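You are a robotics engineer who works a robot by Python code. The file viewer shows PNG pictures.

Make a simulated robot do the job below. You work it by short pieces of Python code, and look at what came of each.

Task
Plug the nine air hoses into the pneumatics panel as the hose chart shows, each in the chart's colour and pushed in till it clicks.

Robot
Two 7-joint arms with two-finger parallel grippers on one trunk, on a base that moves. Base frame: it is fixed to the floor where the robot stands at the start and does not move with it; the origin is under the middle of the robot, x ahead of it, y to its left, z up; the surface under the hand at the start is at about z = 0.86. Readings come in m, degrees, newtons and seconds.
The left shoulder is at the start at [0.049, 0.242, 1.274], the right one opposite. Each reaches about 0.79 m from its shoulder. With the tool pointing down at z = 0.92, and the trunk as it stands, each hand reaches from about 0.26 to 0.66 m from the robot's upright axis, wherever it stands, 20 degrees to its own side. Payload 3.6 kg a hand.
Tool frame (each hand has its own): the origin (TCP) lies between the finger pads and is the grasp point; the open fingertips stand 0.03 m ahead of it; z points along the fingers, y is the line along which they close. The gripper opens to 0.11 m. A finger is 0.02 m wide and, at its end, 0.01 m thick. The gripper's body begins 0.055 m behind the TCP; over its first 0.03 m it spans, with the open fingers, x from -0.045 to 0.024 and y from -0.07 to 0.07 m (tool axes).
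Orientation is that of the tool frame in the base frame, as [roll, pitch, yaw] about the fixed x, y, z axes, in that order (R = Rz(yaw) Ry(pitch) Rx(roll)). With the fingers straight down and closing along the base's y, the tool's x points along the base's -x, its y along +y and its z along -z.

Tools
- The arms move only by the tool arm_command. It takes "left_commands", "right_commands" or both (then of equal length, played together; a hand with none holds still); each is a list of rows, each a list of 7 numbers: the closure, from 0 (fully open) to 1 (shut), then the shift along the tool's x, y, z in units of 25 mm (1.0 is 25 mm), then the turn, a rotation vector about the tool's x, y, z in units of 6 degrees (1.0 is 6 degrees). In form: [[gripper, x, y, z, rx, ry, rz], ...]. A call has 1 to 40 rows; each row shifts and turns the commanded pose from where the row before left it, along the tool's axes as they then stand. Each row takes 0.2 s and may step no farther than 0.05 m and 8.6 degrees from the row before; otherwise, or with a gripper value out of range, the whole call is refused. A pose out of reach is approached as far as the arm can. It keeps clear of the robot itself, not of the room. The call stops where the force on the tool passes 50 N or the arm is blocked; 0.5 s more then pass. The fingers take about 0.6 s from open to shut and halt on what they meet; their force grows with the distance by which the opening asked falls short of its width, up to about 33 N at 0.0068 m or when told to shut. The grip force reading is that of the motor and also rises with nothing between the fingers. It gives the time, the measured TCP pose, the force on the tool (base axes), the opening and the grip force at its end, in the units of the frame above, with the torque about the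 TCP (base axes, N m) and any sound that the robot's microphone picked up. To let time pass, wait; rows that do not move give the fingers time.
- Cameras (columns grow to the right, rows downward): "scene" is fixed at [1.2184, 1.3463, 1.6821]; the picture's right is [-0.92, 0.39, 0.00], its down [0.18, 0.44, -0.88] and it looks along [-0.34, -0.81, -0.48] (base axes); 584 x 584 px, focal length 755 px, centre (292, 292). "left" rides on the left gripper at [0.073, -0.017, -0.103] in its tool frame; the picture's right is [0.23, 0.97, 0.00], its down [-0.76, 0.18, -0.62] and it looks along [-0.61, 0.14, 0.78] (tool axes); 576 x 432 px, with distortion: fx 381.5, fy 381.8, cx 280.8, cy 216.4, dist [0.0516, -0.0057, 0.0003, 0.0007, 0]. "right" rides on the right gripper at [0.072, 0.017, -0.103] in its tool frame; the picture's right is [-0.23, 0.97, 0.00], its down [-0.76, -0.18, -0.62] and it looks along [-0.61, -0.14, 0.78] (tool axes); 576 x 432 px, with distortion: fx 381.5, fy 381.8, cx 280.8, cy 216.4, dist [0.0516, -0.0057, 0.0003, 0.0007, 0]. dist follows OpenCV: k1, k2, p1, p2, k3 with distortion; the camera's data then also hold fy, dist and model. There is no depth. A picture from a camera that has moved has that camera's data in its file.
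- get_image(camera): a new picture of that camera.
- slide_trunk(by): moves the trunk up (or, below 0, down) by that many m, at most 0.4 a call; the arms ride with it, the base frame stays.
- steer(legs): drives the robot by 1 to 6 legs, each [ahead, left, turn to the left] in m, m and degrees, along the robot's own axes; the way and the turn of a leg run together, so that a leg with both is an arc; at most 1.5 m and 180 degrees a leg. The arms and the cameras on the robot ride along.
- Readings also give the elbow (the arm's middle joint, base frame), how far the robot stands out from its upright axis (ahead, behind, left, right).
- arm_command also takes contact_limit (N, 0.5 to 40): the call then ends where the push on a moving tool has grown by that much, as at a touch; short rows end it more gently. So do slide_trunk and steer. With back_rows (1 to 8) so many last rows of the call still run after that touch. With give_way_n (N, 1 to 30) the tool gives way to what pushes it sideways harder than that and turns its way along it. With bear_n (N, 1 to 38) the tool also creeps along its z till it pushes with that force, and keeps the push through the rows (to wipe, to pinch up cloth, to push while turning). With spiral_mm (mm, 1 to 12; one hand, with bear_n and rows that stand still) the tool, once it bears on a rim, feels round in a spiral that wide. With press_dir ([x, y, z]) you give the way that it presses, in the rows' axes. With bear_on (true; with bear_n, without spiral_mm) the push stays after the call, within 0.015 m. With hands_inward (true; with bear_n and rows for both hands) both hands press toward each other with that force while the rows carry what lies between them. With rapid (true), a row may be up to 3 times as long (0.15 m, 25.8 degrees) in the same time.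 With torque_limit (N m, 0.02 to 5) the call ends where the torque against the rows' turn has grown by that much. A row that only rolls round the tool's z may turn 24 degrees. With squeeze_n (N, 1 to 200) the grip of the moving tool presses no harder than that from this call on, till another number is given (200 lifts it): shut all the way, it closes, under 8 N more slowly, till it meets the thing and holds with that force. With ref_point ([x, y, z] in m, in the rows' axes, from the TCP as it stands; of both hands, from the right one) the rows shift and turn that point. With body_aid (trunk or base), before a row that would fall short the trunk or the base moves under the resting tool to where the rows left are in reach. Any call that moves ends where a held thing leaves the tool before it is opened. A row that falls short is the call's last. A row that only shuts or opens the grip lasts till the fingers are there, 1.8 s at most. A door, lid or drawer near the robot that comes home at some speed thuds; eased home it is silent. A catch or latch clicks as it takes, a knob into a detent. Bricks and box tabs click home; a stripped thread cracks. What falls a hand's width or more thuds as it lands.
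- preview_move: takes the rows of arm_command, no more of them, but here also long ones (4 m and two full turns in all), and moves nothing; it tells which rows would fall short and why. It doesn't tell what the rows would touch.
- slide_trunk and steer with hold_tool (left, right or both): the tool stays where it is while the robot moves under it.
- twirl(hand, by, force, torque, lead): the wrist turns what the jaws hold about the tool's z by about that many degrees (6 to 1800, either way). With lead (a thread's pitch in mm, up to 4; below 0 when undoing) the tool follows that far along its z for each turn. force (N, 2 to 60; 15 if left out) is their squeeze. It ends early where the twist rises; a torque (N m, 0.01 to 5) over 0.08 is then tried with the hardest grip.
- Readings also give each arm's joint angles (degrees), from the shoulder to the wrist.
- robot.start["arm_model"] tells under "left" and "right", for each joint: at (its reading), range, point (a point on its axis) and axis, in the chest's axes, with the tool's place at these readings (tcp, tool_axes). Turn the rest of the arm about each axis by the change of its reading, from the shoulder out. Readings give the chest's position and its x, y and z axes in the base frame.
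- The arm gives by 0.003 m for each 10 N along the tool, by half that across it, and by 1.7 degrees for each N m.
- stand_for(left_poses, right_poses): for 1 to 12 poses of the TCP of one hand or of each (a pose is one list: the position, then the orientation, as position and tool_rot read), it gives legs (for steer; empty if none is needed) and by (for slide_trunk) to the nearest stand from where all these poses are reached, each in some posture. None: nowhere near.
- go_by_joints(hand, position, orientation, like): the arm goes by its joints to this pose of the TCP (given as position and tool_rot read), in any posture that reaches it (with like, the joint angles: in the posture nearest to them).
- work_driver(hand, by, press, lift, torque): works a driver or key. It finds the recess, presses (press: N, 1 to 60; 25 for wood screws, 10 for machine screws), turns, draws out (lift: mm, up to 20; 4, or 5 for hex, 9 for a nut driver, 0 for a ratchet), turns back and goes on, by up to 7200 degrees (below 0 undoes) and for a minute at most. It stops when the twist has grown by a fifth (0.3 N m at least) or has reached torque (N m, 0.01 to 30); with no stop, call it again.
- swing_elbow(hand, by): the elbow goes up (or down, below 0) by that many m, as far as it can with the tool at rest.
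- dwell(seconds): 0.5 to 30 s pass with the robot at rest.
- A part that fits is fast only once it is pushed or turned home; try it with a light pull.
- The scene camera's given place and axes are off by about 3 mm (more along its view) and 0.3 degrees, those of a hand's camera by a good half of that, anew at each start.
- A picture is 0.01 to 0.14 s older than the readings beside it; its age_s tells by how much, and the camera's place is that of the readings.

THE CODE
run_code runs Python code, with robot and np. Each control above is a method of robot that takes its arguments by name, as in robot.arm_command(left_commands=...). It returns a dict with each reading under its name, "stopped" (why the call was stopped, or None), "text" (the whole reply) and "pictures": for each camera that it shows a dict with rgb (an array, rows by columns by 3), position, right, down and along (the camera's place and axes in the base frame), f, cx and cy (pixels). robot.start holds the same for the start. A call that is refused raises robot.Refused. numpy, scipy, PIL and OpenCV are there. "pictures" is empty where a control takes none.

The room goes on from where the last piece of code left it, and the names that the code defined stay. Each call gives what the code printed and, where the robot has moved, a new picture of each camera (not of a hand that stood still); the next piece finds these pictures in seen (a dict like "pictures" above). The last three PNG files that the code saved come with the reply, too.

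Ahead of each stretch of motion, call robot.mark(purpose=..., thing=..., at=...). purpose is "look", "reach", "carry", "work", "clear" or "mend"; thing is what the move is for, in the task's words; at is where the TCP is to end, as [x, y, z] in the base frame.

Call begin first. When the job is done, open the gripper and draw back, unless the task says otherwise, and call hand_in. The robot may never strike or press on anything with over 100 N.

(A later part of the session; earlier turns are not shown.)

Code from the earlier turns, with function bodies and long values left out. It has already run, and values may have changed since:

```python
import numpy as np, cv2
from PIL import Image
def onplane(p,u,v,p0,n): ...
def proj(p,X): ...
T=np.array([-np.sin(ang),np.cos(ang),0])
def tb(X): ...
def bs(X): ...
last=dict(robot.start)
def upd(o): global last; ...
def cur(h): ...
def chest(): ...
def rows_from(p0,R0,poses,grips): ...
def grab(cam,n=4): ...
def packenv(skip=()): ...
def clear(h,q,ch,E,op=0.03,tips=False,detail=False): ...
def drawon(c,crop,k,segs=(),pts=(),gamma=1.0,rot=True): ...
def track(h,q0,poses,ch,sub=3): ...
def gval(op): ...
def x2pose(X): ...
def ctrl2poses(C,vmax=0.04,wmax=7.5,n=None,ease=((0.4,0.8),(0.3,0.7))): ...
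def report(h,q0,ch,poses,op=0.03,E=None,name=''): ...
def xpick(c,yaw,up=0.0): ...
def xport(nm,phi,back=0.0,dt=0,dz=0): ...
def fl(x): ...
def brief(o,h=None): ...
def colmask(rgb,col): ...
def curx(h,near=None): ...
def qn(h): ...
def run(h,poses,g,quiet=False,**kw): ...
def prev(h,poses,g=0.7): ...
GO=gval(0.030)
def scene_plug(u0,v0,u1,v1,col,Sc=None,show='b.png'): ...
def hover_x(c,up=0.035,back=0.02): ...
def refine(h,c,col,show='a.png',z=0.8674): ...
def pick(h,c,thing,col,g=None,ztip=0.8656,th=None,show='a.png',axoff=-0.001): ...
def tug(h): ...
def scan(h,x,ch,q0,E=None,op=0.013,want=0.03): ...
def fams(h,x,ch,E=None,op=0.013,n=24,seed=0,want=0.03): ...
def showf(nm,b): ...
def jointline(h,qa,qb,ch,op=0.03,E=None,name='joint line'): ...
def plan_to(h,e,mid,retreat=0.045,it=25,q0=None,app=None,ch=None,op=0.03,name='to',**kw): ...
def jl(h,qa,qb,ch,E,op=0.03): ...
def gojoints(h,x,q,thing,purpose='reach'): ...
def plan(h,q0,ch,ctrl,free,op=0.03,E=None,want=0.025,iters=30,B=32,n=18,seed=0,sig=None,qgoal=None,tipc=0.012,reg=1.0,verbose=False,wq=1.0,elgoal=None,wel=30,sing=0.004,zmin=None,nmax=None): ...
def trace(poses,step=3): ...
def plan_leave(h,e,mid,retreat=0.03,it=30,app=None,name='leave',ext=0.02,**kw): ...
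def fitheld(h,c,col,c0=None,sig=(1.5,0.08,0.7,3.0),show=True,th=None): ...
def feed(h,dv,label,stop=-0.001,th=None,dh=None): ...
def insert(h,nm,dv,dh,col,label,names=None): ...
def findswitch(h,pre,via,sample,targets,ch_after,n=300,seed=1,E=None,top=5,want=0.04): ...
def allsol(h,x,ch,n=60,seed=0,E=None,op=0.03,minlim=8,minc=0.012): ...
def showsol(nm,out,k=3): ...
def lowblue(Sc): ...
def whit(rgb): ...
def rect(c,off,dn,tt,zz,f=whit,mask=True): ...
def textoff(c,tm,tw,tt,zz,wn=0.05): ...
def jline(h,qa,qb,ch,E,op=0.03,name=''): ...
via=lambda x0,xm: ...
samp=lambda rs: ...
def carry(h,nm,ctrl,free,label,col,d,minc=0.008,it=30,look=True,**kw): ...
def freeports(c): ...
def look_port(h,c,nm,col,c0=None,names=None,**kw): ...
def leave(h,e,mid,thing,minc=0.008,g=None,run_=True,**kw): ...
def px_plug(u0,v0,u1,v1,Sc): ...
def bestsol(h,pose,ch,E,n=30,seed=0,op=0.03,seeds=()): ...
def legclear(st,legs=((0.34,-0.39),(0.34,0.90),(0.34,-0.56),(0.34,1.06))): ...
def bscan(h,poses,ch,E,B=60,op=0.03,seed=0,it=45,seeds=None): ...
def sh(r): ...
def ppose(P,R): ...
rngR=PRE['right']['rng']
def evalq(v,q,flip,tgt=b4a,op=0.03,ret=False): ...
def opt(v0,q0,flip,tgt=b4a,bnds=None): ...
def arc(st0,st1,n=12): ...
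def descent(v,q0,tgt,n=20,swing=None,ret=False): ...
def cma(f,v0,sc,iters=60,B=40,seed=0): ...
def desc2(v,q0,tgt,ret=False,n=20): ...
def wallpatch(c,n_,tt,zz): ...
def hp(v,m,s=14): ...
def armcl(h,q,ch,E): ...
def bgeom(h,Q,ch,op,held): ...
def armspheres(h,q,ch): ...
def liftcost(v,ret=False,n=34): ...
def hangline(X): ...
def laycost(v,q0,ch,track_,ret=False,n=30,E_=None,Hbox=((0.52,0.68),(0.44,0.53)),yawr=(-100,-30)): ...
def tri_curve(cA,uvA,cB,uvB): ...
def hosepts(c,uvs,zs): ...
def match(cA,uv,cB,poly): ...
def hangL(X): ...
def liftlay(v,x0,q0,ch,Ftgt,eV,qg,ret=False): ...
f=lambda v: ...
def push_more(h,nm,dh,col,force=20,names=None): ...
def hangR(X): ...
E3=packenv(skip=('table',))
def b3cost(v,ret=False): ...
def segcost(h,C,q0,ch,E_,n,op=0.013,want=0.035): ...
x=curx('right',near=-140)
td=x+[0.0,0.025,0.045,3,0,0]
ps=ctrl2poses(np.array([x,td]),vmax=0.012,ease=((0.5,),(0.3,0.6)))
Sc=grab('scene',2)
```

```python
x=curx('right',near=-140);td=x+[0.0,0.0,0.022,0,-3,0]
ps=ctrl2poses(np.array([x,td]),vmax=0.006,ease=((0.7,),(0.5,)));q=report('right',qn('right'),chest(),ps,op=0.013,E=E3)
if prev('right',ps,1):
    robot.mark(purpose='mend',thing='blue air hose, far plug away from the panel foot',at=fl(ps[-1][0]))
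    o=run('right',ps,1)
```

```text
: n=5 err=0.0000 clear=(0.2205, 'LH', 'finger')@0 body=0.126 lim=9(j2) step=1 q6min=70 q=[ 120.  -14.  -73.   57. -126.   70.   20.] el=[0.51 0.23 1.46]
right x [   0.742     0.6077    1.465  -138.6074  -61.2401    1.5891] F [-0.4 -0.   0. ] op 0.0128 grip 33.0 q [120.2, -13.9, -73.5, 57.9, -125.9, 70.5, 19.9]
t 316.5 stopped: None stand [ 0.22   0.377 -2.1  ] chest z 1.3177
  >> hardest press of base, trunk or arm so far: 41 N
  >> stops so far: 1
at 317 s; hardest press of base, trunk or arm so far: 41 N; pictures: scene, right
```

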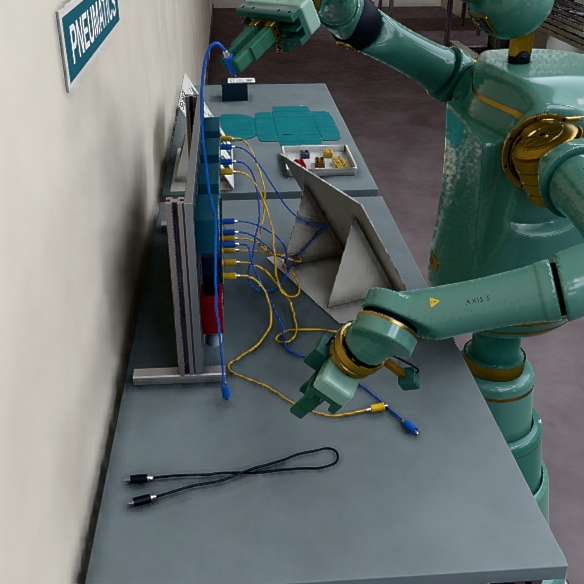

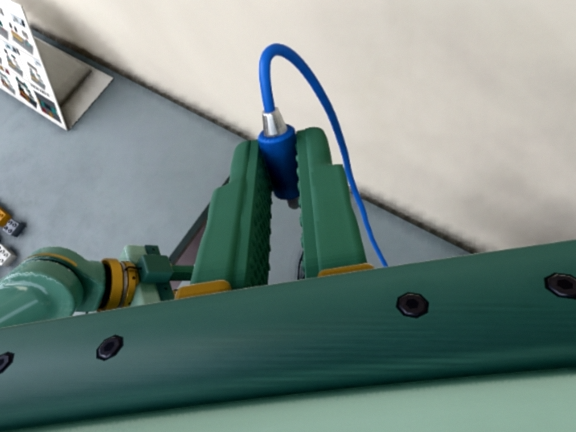

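```python
Sc=grab('scene',2);Image.fromarray(drawon(Sc,(120,280,400,500),4,gamma=0.7,rot=False)).save('a.png')
```

```text
at 322 s; hardest press of base, trunk or arm so far: 41 N; pictures: a.png
```

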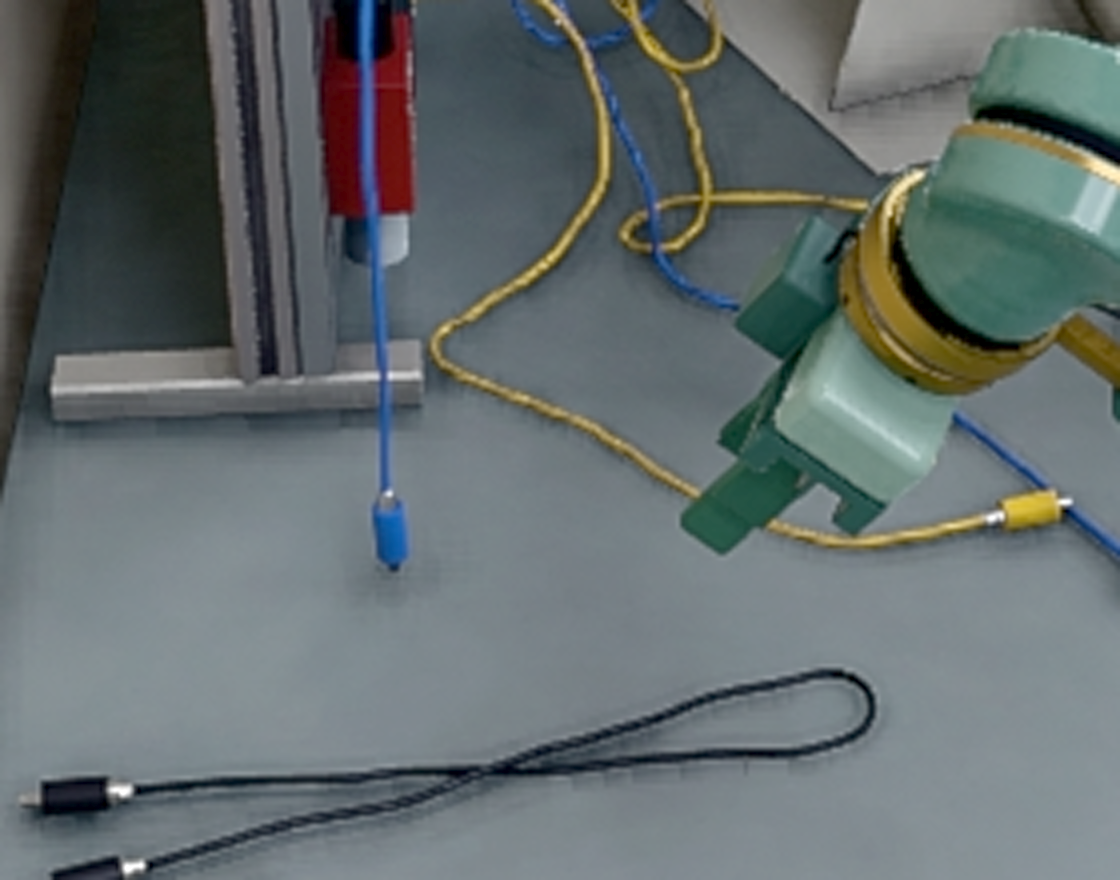

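```python
ch=chest();x0=curx('right',near=-140);qR=qn('right');trk=np.array([[0,0.79,0.66],[0.20,0.62,0.67],[0.34,0.54,0.63]])
def lay2(v,ret=False):
    V=v.reshape(-1,6).copy();g=V[3];g[2]=0.8655+0.012*abs(np.sin(np.radians(g[4])));g[5]=np.clip(g[5],-6,6)
    C=np.array([x0,*V[:3],g+[0,0,0.03,0,0,0],g]);c,X,Q,cl=segcost('right',C,qR,ch,E3,18,want=0.045)
    H,tz=hangR(X);s=0.862-(H[:,2]-0.062);want=np.stack([np.interp(s,trk[:,0],trk[:,k]) for k in(1,2)],1)
    c+=(((H[:,:2]-want)**2).sum(1)*(s<trk[-1,0])).sum()*1200+((g[:2]-[0.63,0.497])**2).sum()*2e4+max(0,abs(g[3]+42)-12)*0.3+max(0,abs(g[4])-10)*0.3
    return (c,C,Q,cl,H) if ret else c
v0=np.array([[0.69,0.61,1.38,-120,-55,0],[0.58,0.60,1.2,-88,-45,-10],[0.55,0.51,1.05,-66,-22,-8],[0.63,0.497,0.868,-52,-10,-5]])
b=cma(lay2,v0.ravel(),np.tile([0.015,0.015,0.02,6,6,7],4),iters=45,B=30);c,C2,Q,cl,H=lay2(b[1],True);print(round(c,1),C2.round(3),H[::2].round(2).tolist(),sep='\n')
ps=ctrl2poses(C2,vmax=0.034,wmax=7,ease=((0.3,0.6,0.85),(0.3,0.6)));q=report('right',qR,ch,ps,op=0.013,E=E3);Q,er=track('right',qR,ps,ch)
if cl.min()>0.03 and np.minimum(Q-rngR[:,0],rngR[:,1]-Q).min()>5.5 and prev('right',ps,1):
    robot.mark(purpose='carry',thing='blue air hose, to the free part of the table',at=fl(ps[-1][0]))
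    o=run('right',ps,1)
    Sc=grab('scene',2);Image.fromarray(drawon(Sc,(150,260,450,500),4,gamma=0.7,rot=False)).save('a.png')
```

```text
15.6
[[   0.742    0.608    1.465 -138.607  -61.24     1.589]
 [   0.716    0.622    1.382 -127.387  -61.682   -8.302]
 [   0.586    0.606    1.195  -88.672  -60.77   -26.974]
 [   0.566    0.513    1.011  -60.197  -27.807  -15.667]
 [   0.63     0.495    0.898  -53.458   -9.956   -6.   ]
 [   0.63     0.495    0.868  -53.458   -9.956   -6.   ]]
[[0.76, 0.65, 0.9], [0.72, 0.67, 0.84], [0.66, 0.67, 0.77], [0.61, 0.66, 0.71], [0.57, 0.65, 0.64], [0.54, 0.62, 0.56], [0.53, 0.6, 0.48], [0.55, 0.58, 0.4], [0.57, 0.56, 0.32]]
: n=21 err=0.0000 clear=(0.0402, 'chart', 'arm9')@20 body=0.109 lim=9(j2) step=9 q6min=37 q=[  80.  -14. -124.   59.  -94.   55.  -72.] el=[0.54 0.22 1.23]
right x [  0.6297   0.4961   0.8667 -53.3021 -10.2587  -6.1016] F [-1.1  0.4 -1.1] op 0.0128 grip 32.6 q [79.2, -14.3, -122.2, 58.3, -95.7, 55.9, -72.4]
t 326.4 stopped: None stand [ 0.22   0.377 -2.1  ] chest z 1.3177
  >> hardest press of base, trunk or arm so far: 41 N
  >> stops so far: 1
at 326 s; hardest press of base, trunk or arm so far: 41 N; pictures: scene, right, a.png
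```

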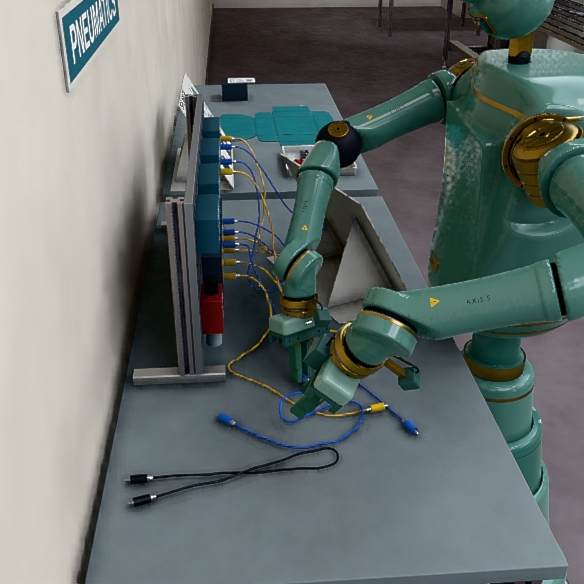

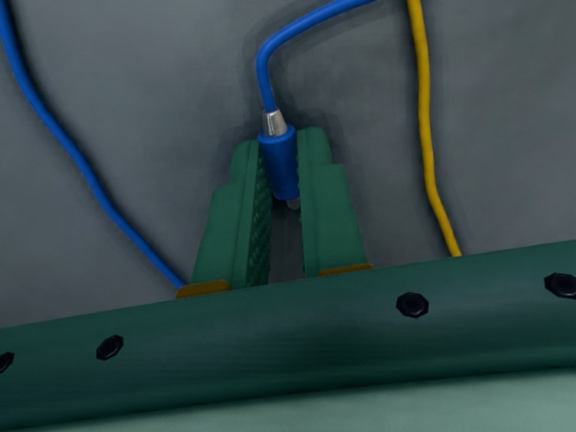

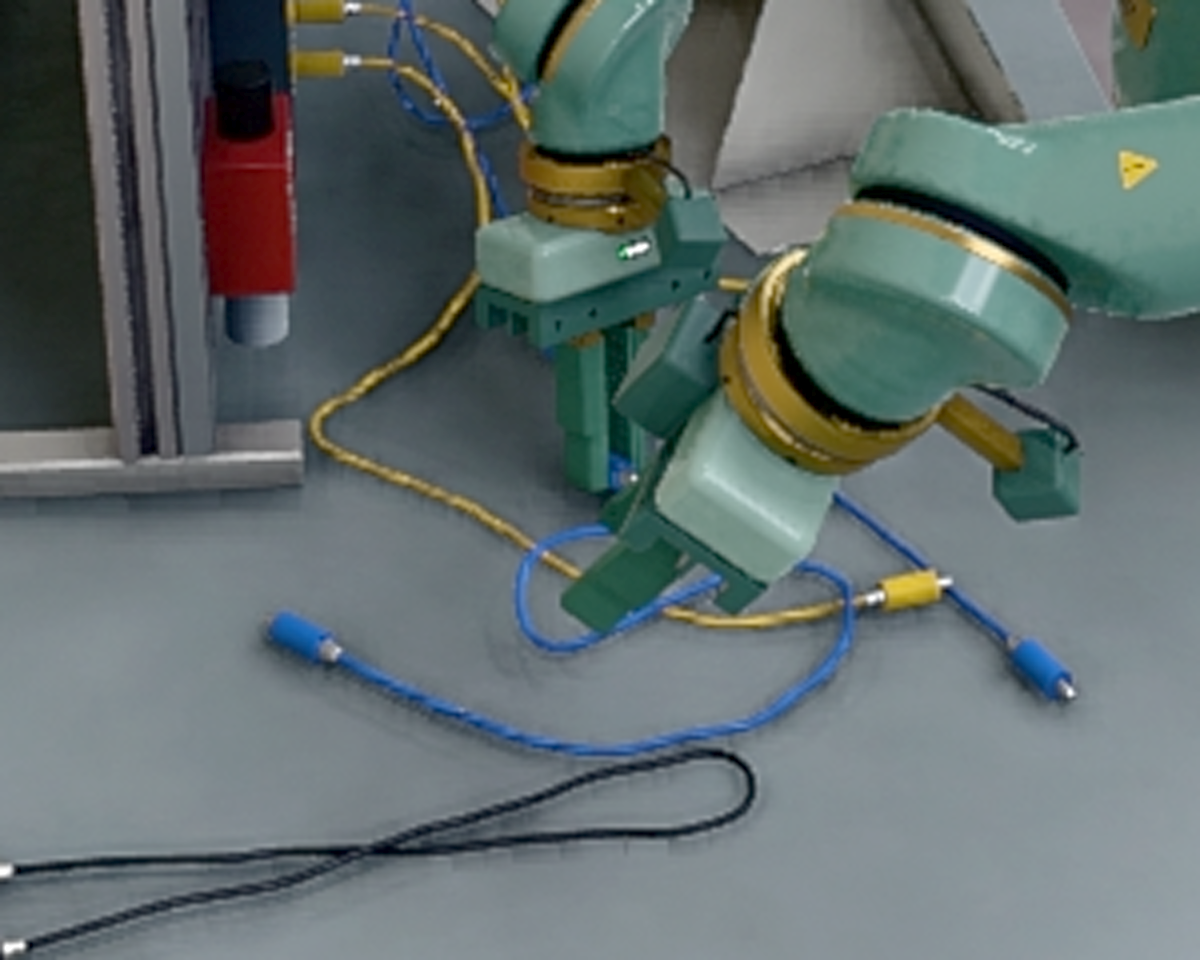

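```python
x=curx('right',near=-50);ep=np.array([0.47,-0.02,1.29,-150,-30,0])
ctrl=[x+[0,0,0.012,0,0,0],x+[-0.003,-0.005,0.08,-3,0,0],[0.59,0.38,1.2,-90,-30,0],ep]
C=plan('right',qn('right'),chest(),ctrl,[2],iters=25,n=20,want=0.045,E=E3)
ps=ctrl2poses(C,ease=((0.3,0.7),(0.3,0.7)));q=report('right',qn('right'),chest(),ps,E=E3);print(C.round(3))
Q,er=track('right',qn('right'),ps,chest());cl=[clear('right',q_,chest(),E3,0.028).min() for q_ in Q]
if min(cl)>0.03 and np.minimum(Q-rngR[:,0],rngR[:,1]-Q).min()>5.5 and prev('right',ps):
    robot.mark(purpose='clear',thing='blue air hose',at=fl(ps[-1][0]))
    o=upd(robot.arm_command(right_commands=[[gval(0.03),0,0,0,0,0,0]]+rows_from(*cur('right'),ps,[gval(0.03)]*4+[0.3]*(len(ps)-4))));brief(o,'right')
    Sc=grab('scene',4);Image.fromarray(drawon(Sc,(150,260,450,500),4,gamma=0.7,rot=False)).save('a.png')
```

```text
: n=21 err=0.0000 clear=(0.0445, 'chart', 'arm9')@0 body=0.113 lim=8(j4) step=10 q6min=56 q=[ 142.  106.  -88.  133. -111.  129.  -42.] el=[ 0.2  -0.17  1.27]
[[   0.629    0.497    0.867  -53.368  -10.127   -6.119]
 [   0.63     0.496    0.879  -53.302  -10.259   -6.102]
 [   0.627    0.491    0.947  -56.302  -10.259   -6.102]
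 [   0.599    0.35     1.191  -80.877  -26.774   18.137]
 [   0.47    -0.02     1.29  -150.     -30.       0.   ]]
right x [   0.4695   -0.0169    1.293  -150.1     -30.0002   -0.1732] F [-0.1 -0.4 -0.5] op 0.0776 grip 0.0 q [139.9, 106.0, -87.0, 133.2, -110.2, 128.3, -41.5]
t 331.7 stopped: None stand [ 0.22   0.377 -2.1  ] chest z 1.3208
  >> hardest press of base, trunk or arm so far: 41 N
  >> stops so far: 1
at 332 s; hardest press of base, trunk or arm so far: 41 N; pictures: scene, right, a.png
```

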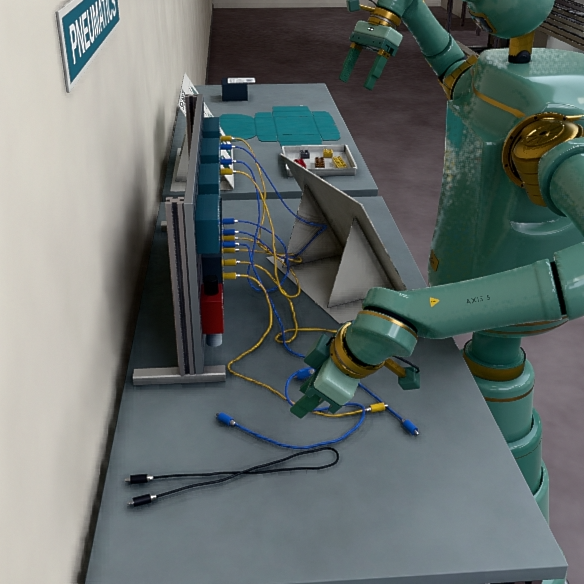

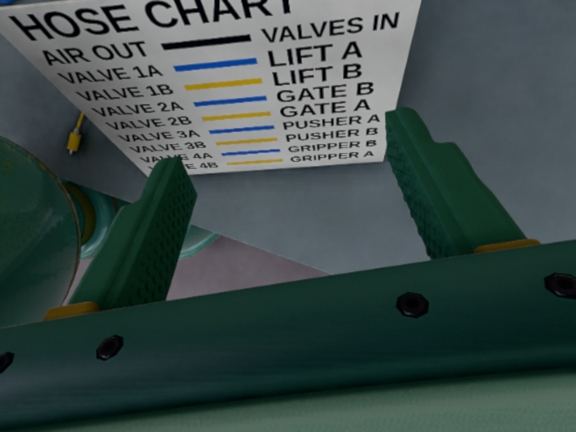

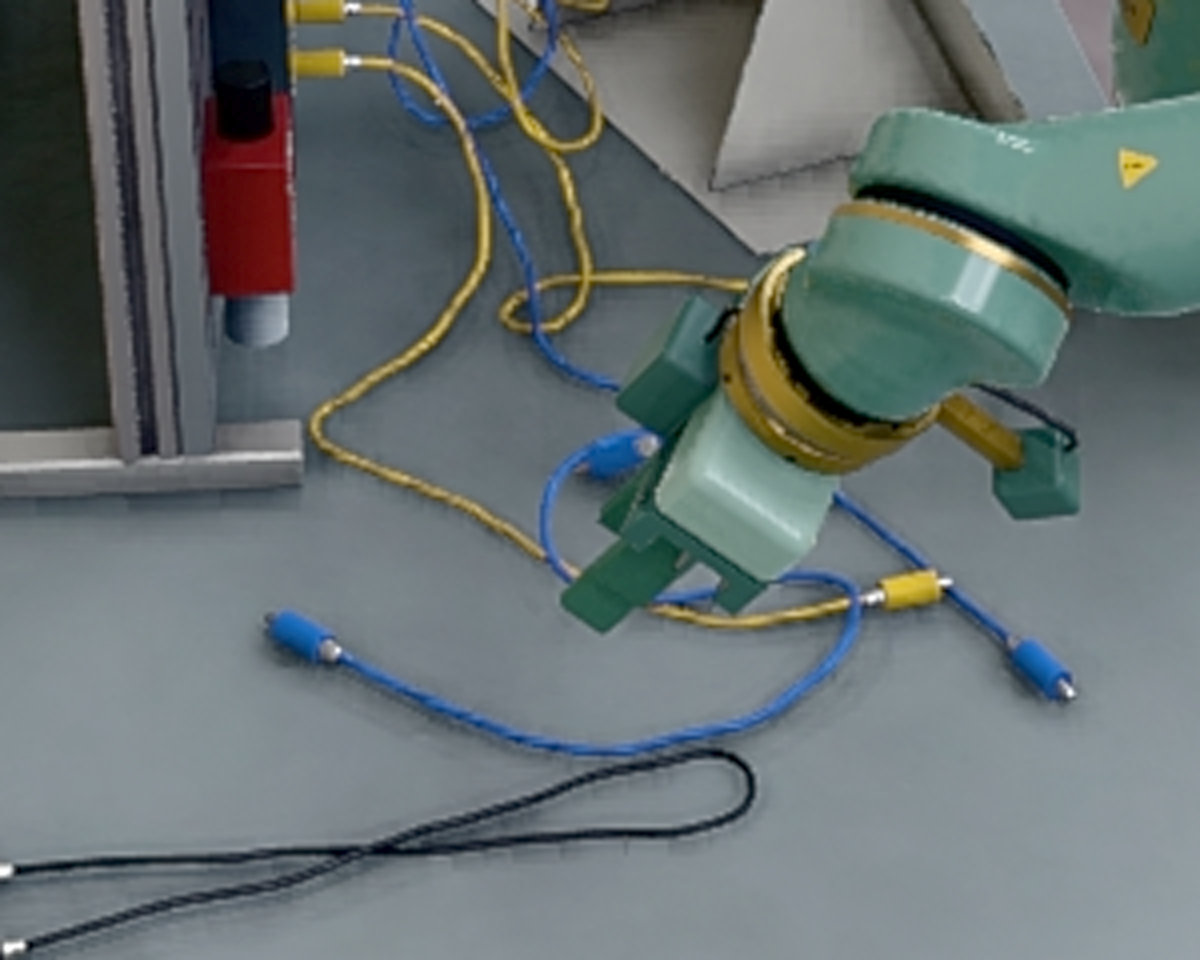

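```python
Sc=grab('scene',12);Image.fromarray(drawon(Sc,(275,355,335,415),16,gamma=0.7,rot=False)).save('a.png')
Lc=grab('left',4);print(proj(Lc,bs([0.63,0.48,0.867])))
```

```text
[[ -65.297 -157.081]]
at 332 s; hardest press of base, trunk or arm so far: 41 N; pictures: a.png
```

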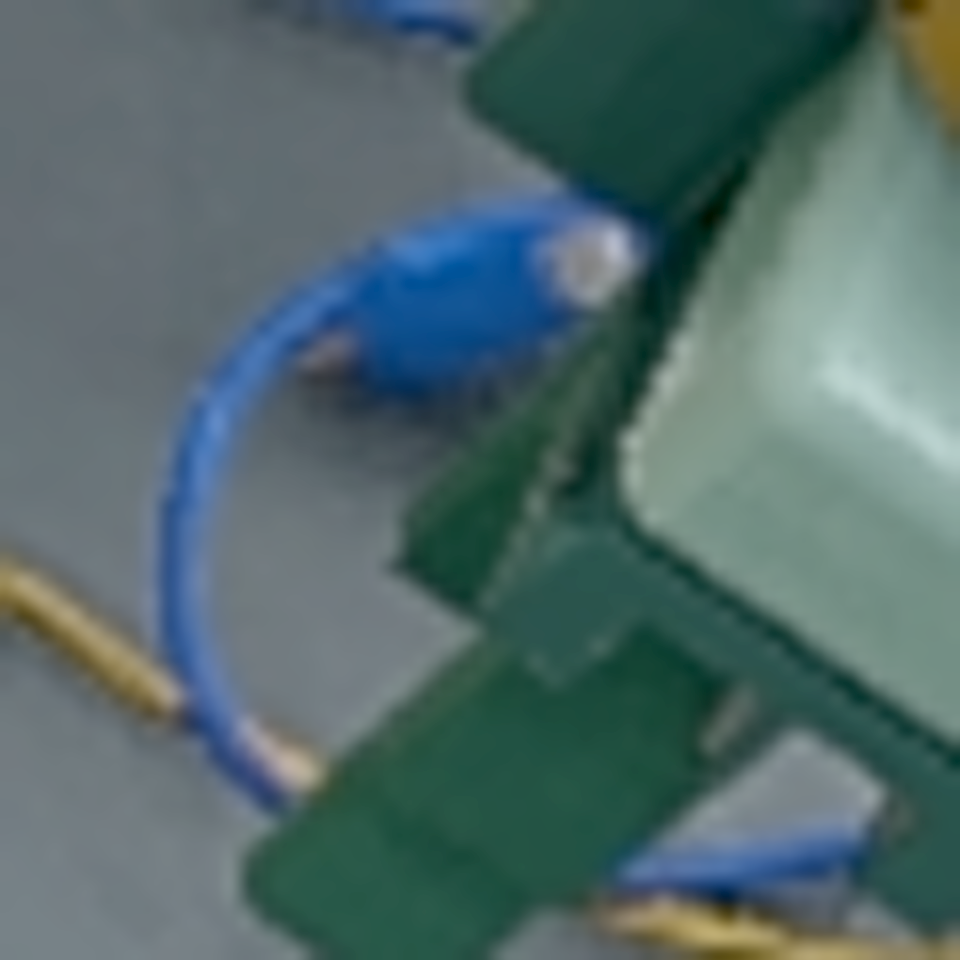

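```python
f3=scene_plug(216,414,234,424,'b',Sc,show=None);print(f3)
ch=chest();E=packenv();e=hover_x(f3,up=0.035,back=0.02);x=curx('left')
C=plan('left',qn('left'),ch,[(x+e)/2+[0,0,0.01,0,0,0],e+[-0.005,0.005,0.025,0,0,0],e],[0],iters=20,want=0.04)
ps=ctrl2poses(C);report('left',qn('left'),ch,ps)
Q,er=track('left',qn('left'),ps+ctrl2poses(np.array([e,xpick(f3,f3[2])]),vmax=0.02),ch);print(Q[::2].round(0))
if np.abs(np.diff(Q,axis=0)).max()<14 and prev('left',ps):
    robot.mark(purpose='reach',thing='blue air hose, first plug',at=fl(ps[-1][0]))
    o=run('left',ps,GO);f3=refine('left',f3,'b')
    Sc=grab('scene',4);Image.fromarray(drawon(Sc,(150,260,450,500),4,gamma=0.7,rot=False)).save('b.png')
```

```text
[  0.7728   0.6068 -46.0529   0.8674]
: n=9 err=0.0000 clear=(0.0616, 'table', 'finger')@8 body=0.278 lim=39(j4) step=6 q6min=40 q=[ 60.  54. -86.  86.  90. -40.  -4.] el=[0.45 0.84 1.21]
[[ 64.  91. -81. 105. 120. -45.  -7.]
 [ 63.  82. -82. 104. 108. -43.  -2.]
 [ 63.  71. -84.  99.  98. -42.   1.]
 [ 62.  59. -85.  92.  91. -41.  -1.]
 [ 60.  54. -86.  86.  90. -40.  -4.]
 [ 59.  50. -86.  81.  90. -38.  -6.]
 [ 58.  47. -86.  77.  91. -37.  -9.]]
left x [  0.7584   0.6198   0.9055 -46.3902  33.3002  -0.1672] F [ 0.2 -1.   0.8] op 0.0297 grip 0.2 q [62.3, 54.4, -88.0, 87.1, 89.7, -38.9, -2.8]
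t 333.9 stopped: None stand [ 0.22   0.377 -2.1  ] chest z 1.3182
  >> hardest press of base, trunk or arm so far: 41 N
  >> stops so far: 1
plug [  0.7735   0.6032 -43.1202   0.8674] was [  0.7728   0.6068 -46.0529   0.8674]
at 334 s; hardest press of base, trunk or arm so far: 41 N; pictures: scene, left, a.png, b.png
```

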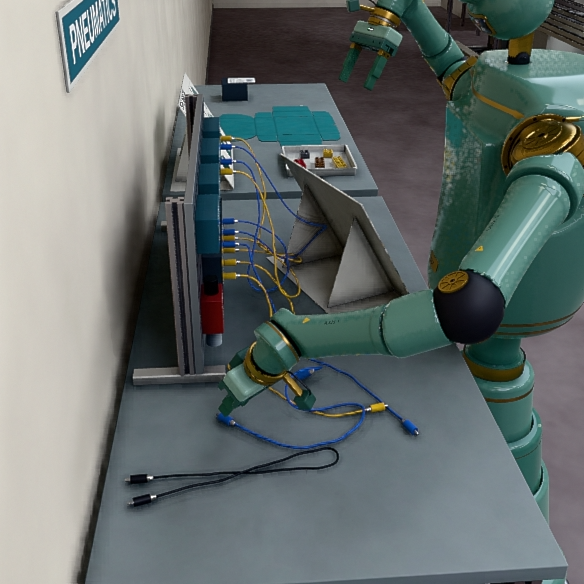

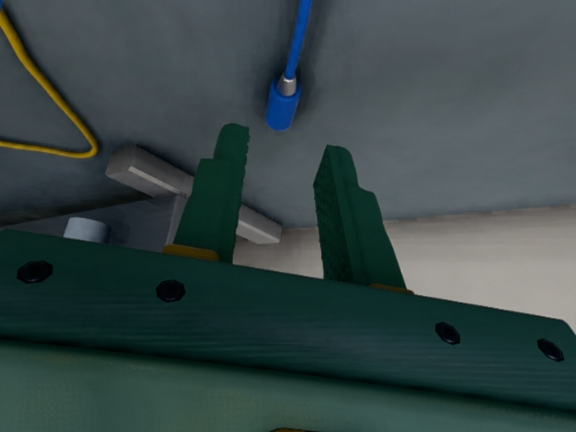

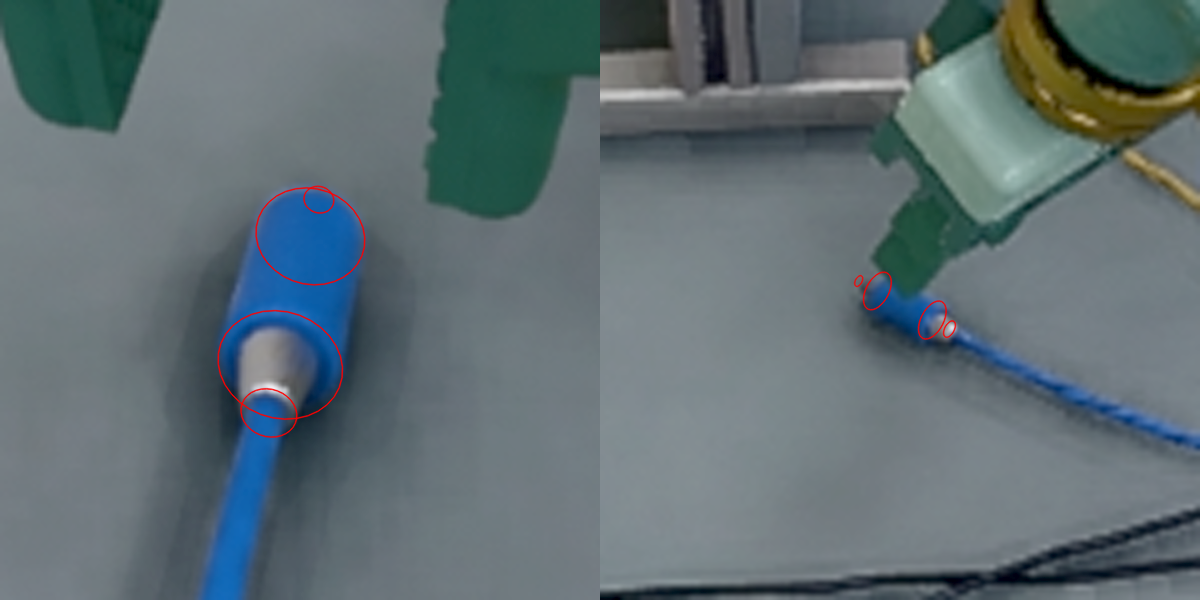

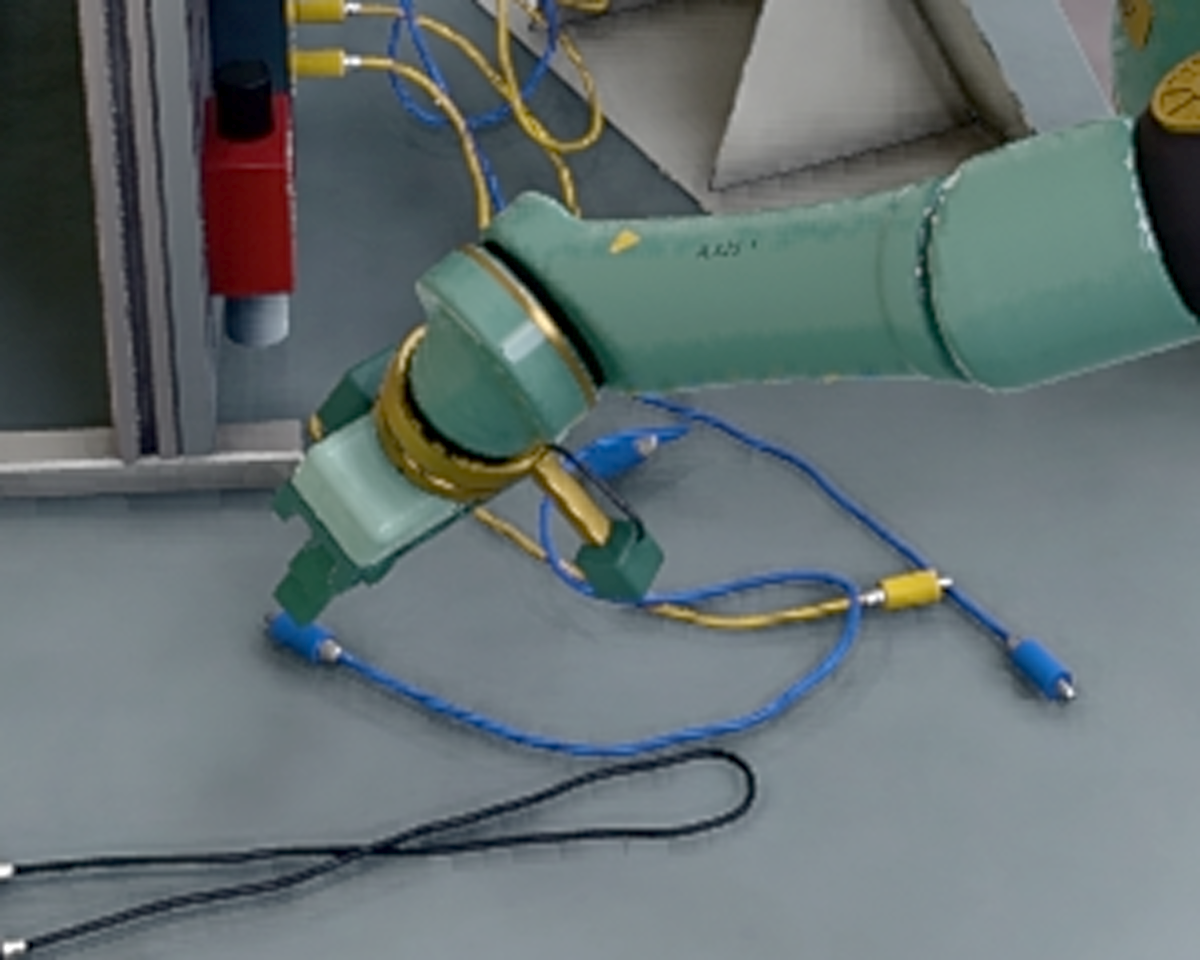

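```python
d=pick('left',f3,'blue air hose, first plug','b',axoff=0.0005)
ch=chest();x0=curx('left',near=-45);qL=qn('left');E2=packenv(skip=('table',));eV=xport('V1A',40,0.027,0.032,-0.004);qg=np.array([62,5,-87,80,38,-52,118.])
trk=np.array([[0,0.83,0.62],[0.15,0.69,0.60],[0.28,0.65,0.48]])
def ll2(v,ret=False):
    V=v.reshape(-1,6);top=V[2]
    C1=np.array([x0,x0+[0,0,0.05,0,0,0],V[0],V[1],top]);c1,X1,Q1,cl1=segcost('left',C1,qL,ch,E2,14,want=0.045)
    C2=np.array([top,V[3],V[4],V[5],eV+[-0.008,0.04,0.02,0,0,0],eV]);c2,X2,Q2,cl2=segcost('left',C2,Q1[-1],ch,E2,18)
    Ht=hangL(top[None])[0]-[0,0,0.05];H2=hangL(X2)-[0,0,0.05];s=0.862-H2[:,2];want=np.stack([np.interp(s,trk[:,0],trk[:,k]) for k in(1,2)],1)
    c=c1+c2+((Ht-[0.83,0.62,0.864])**2).sum()*6000+(((H2[:,:2]-want)**2).sum(1)*(s<trk[-1,0])).sum()*1500+np.linalg.norm((Q2[-1]-qg)[4:])/10
    return (c,C1,C2,Q1,Q2,cl1,cl2,H2) if ret else c
v0=np.array([[0.80,0.60,1.12,-40,40,0],[0.85,0.61,1.35,-30,55,0],[0.89,0.60,1.545,-20,65,0],[0.77,0.60,1.42,-20,55,10],[0.71,0.50,1.25,-15,42,25],[0.70,0.38,1.08,-5,35,35]])
b=cma(ll2,v0.ravel(),np.tile([0.02,0.02,0.02,8,7,8],6),iters=45,B=30)
c,C1,C2,Q1,Q2,cl1,cl2,H2=ll2(b[1],True);print(round(c,1),C1.round(3),C2.round(3),sep='\n');print(np.vstack([Q1,Q2])[::3].round(0));print(cl1.round(3),cl2.round(3));print(H2[::2].round(2).tolist())
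ps1=ctrl2poses(C1,vmax=0.04,wmax=7,ease=((0.4,0.8),(0.2,0.3,0.45,0.65,0.85)));report('left',qL,ch,ps1,op=0.013,E=E2)
if last['left_opening']>0.011 and cl1.min()>0.035 and prev('left',ps1,1):
    robot.mark(purpose='carry',thing='blue air hose, lifting it to untwist its far end',at=fl(ps1[-1][0]))
    o=run('left',ps1,1)
```

```text
left x [  0.7738   0.6036   0.8665 -42.7545  33.       0.0839] F [0.6 0.7 0.9] op 0.0126 grip 33.1 q [60.6, 47.3, -90.0, 78.5, 85.5, -34.4, 0.6]
t 335.8 stopped: None stand [ 0.22   0.377 -2.1  ] chest z 1.318
  >> hardest press of base, trunk or arm so far: 41 N
  >> stops so far: 1
held [-1.57  0.82 -0.15 -2.93] 0.7769853529011269
28.3
[[  0.774   0.604   0.867 -42.754  33.      0.084]
 [  0.774   0.604   0.917 -42.754  33.      0.084]
 [  0.814   0.58    1.112 -28.852  45.11   -7.137]
 [  0.822   0.588   1.348 -30.236  51.554  -3.653]
 [  0.877   0.579   1.549 -31.803  71.86   -8.944]]
[[  0.877   0.579   1.549 -31.803  71.86   -8.944]
 [  0.758   0.598   1.394 -27.898  54.617   2.717]
 [  0.725   0.472   1.269 -10.692  47.9    18.689]
 [  0.726   0.387   1.078 -11.69   33.4    36.575]
 [  0.727   0.283   1.001   0.     33.     40.   ]
 [  0.735   0.243   0.981   0.     33.     40.   ]]
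[[ 65.  51. -89.  87.  82. -39.  10.]
 [ 76.  57. -85. 103.  77. -52.  33.]
 [ 90.  58. -79. 106.  87. -65.  40.]
 [103.  54. -73.  98.  99. -73.  37.]
 [112.  44. -67.  79. 103. -73.  25.]
 [112.  50. -68.  89. 105. -76.  36.]
 [110.  58. -74. 111. 103. -79.  62.]
 [103.  54. -81. 122.  91. -76.  90.]
 [ 91.  45. -85. 122.  75. -68. 105.]
 [ 76.  35. -87. 112.  59. -58. 110.]
 [ 64.  18. -87.  96.  42. -57. 121.]]
[0.12  0.113 0.107 0.101 0.096 0.093 0.093 0.111 0.137 0.137 0.137 0.137 0.137 0.137] [0.137 0.137 0.137 0.137 0.137 0.137 0.137 0.127 0.104 0.078 0.054 0.05  0.05  0.049 0.05  0.053 0.049 0.045]
[[0.8, 0.62, 0.83], [0.74, 0.61, 0.77], [0.7, 0.59, 0.71], [0.67, 0.54, 0.65], [0.65, 0.49, 0.59], [0.65, 0.44, 0.52], [0.65, 0.4, 0.46], [0.65, 0.34, 0.4], [0.65, 0.28, 0.36]]
: n=21 err=0.0000 clear=(0.0923, 'plate', 'finger')@8 body=0.247 lim=38(j4) step=7 q6min=36 q=[114.  40. -64.  70. 104. -71.  18.] el=[0.51 0.79 1.42]
left x [  0.8781   0.5772   1.5474 -31.879   71.5449  -9.0851] F [-0.7 -0.1  0.3] op 0.0126 grip 33.2 q [114.0, 39.6, -63.7, 70.3, 103.5, -71.9, 18.4]
t 340.4 stopped: None stand [ 0.22   0.377 -2.1  ] chest z 1.3182
  >> hardest press of base, trunk or arm so far: 41 N
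  >> stops so far: 1
at 341 s; hardest press of base, trunk or arm so far: 41 N; pictures: scene, left, a.png
```

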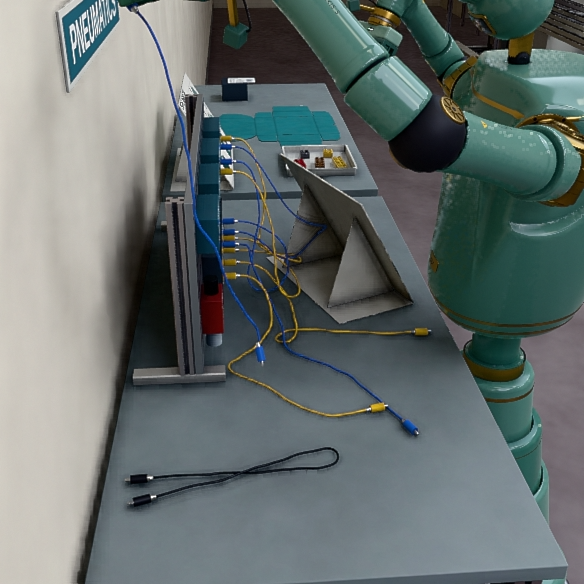

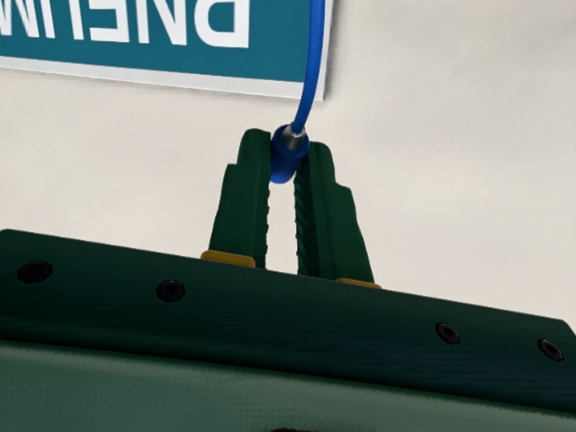

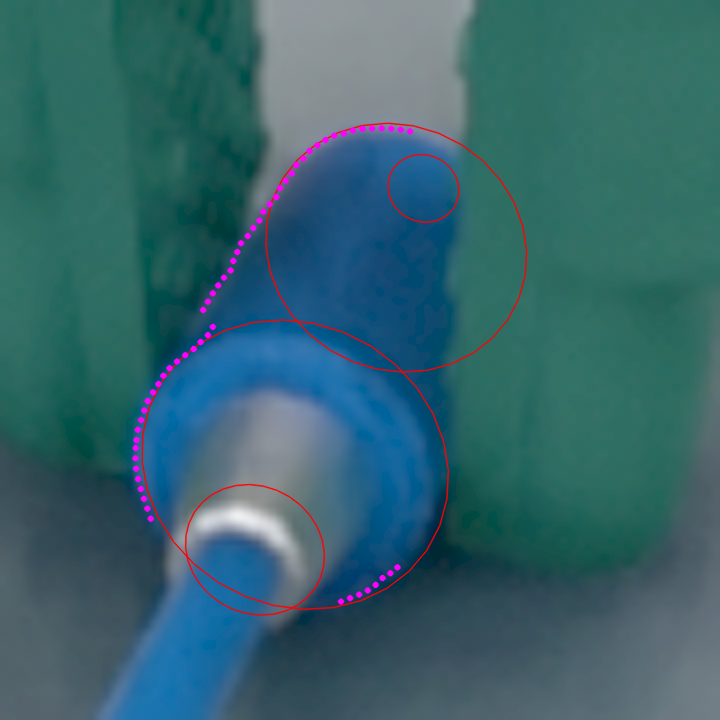

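```python
Sc=grab('scene',1);Image.fromarray(drawon(Sc,(120,260,450,520),3.5,gamma=0.7,rot=False)).save('a.png')
```

```text
at 345 s; hardest press of base, trunk or arm so far: 41 N; pictures: a.png
```

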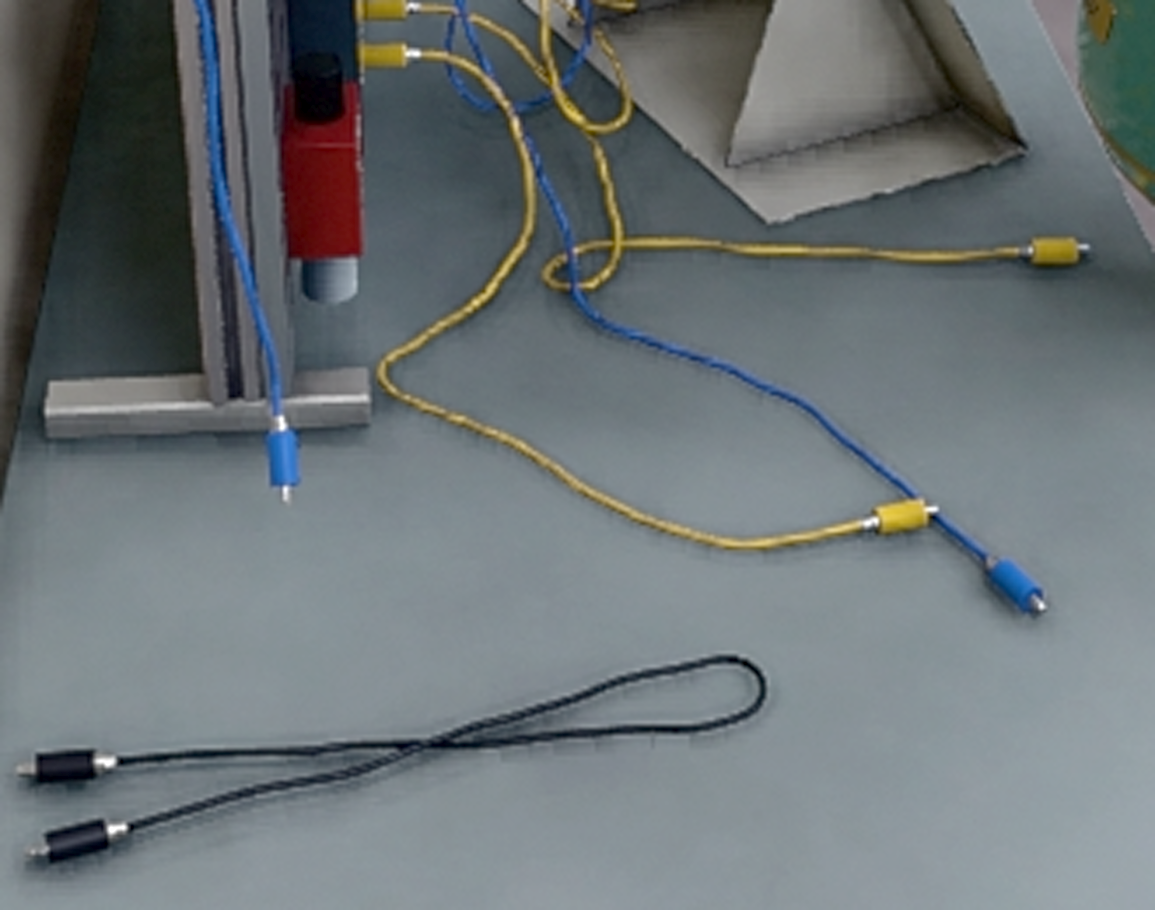

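```python
def lowest_blue(c,box=(140,340,300,450)):
    m=colmask(c['rgb'],'b')[box[1]:box[3],box[0]:box[2]]>0.5;m=cv2.morphologyEx(m.astype(np.uint8),cv2.MORPH_OPEN,np.ones((5,5)));v,u=np.nonzero(m)
    return (u.mean()+box[0],v.mean()+box[1]) if len(u) else None
obs_=[]
for i in range(6):
    c=robot.get_image(camera='scene')['pictures']['scene'];uv=lowest_blue(c);obs_.append(uv);print(uv,None if uv is None else tb(onplane(c,*uv,bs([0,0.612,0]),T)).round(3))
print(hangL(curx('left')[None]))
```

```text
(np.float64(193.251968503937), np.float64(393.7795275590551)) [0.823 0.612 0.927]
(np.float64(193.251968503937), np.float64(393.7795275590551)) [0.823 0.612 0.927]
(np.float64(193.251968503937), np.float64(393.7795275590551)) [0.823 0.612 0.927]
(np.float64(193.251968503937), np.float64(393.7795275590551)) [0.823 0.612 0.927]
(np.float64(193.251968503937), np.float64(393.7795275590551)) [0.823 0.612 0.927]
(np.float64(193.251968503937), np.float64(393.7795275590551)) [0.823 0.612 0.927]
[[0.8291 0.617  0.9094]]
at 347 s; hardest press of base, trunk or arm so far: 41 N; pictures: none, as the robot has not moved
```

```python
x0=curx('left',near=-30);qL=qn('left');trk=np.array([[-0.05,0.829,0.617],[0.0,0.825,0.617],[0.13,0.70,0.60],[0.26,0.65,0.49]])
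def ll3(v,ret=False):
    V=v.reshape(-1,6);C2=np.array([x0,*V,eV+[-0.008,0.04,0.02,0,0,0],eV]);c2,X2,Q2,cl2=segcost('left',C2,qL,ch,E2,22)
    H2=hangL(X2)-[0,0,0.005];s=0.862-H2[:,2];want=np.stack([np.interp(s,trk[:,0],trk[:,k]) for k in(1,2)],1)
    c=c2+(((H2[:,:2]-want)**2).sum(1)*(s<trk[-1,0])).sum()*2500+np.linalg.norm((Q2[-1]-qg)[4:])/10
    return (c,C2,Q2,cl2,H2) if ret else c
v0=np.array([x0+[0.01,0,-0.07,0,-5,0],[0.75,0.598,1.35,-28,54,3],[0.72,0.47,1.22,-11,46,19],[0.726,0.387,1.07,-10,33,36]])
b=cma(ll3,v0.ravel(),np.tile([0.015,0.015,0.02,6,6,6],4),iters=35,B=28);c,C2,Q2,cl2,H2=ll3(b[1],True);print(round(c,1),C2.round(3),H2[::2].round(2).tolist(),sep='\n')
ps2=ctrl2poses(C2,vmax=0.036,wmax=7,ease=((0.3,0.6,0.85),(0.3,0.7)));q=report('left',qL,ch,ps2,op=0.013)
qi=track('left',q,[x2pose(xport('V1A',40,0.01)),x2pose(xport('V1A',40))],chest())[0][-1];print(qi.round(0),clear('left',qi,chest(),packenv(),0.013,detail=True))
if cl2.min()>0.025 and prev('left',ps2,1):
    robot.mark(purpose='carry',thing='blue air hose to valve 1 A',at=fl(ps2[-1][0]))
    o=run('left',ps2,1);r_=look_port('left',grab('left',3),'V1A','b',d)
```

```text
15.4
[[  0.878   0.577   1.547 -31.879  71.545  -9.085]
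 [  0.881   0.57    1.486 -32.238  67.687  -7.318]
 [  0.75    0.594   1.376 -30.643  56.299   3.218]
 [  0.727   0.449   1.2   -20.271  48.019  19.68 ]
 [  0.721   0.365   1.095 -10.539  35.697  32.698]
 [  0.727   0.283   1.001   0.     33.     40.   ]
 [  0.735   0.243   0.981   0.     33.     40.   ]]
[[0.82, 0.61, 0.87], [0.78, 0.61, 0.82], [0.74, 0.61, 0.77], [0.7, 0.59, 0.72], [0.67, 0.55, 0.67], [0.66, 0.51, 0.62], [0.65, 0.46, 0.58], [0.65, 0.42, 0.53], [0.64, 0.37, 0.49], [0.65, 0.32, 0.44], [0.65, 0.27, 0.4]]
: n=23 err=0.0000 clear=(0.0441, 'valves', 'finger')@22 body=0.113 lim=20(j4) step=8 q6min=56 q=[ 61.  11. -85.  87.  38. -56. 120.] el=[0.53 0.64 1.15]
[ 64.   4. -86.  75.  42. -51. 116.] (0.0171, 'valves', 'finger')
left x [ 0.7354  0.2398  0.9829 -0.2433 33.0138 40.1782] F [-0.8  0.8  0.1] op 0.0126 grip 32.3 q [61.2, 10.8, -85.4, 87.5, 38.4, -55.7, 120.2]
t 352.5 stopped: None stand [ 0.22   0.377 -2.1  ] chest z 1.3202
  >> hardest press of base, trunk or arm so far: 41 N
  >> stops so far: 1
{'V1A': (17.1, 0.91, [-0.6, -0.2])}
off [-0.     -0.5705 -0.1865] res 0.0 held [-2.27  0.82  0.09 -1.48] 0.79 axis [ 0.9997 -0.0175 -0.018 ] nose->port mm [ 20.56 -31.59   1.46]
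at 352 s; hardest press of base, trunk or arm so far: 41 N; pictures: scene, left, a.png
```

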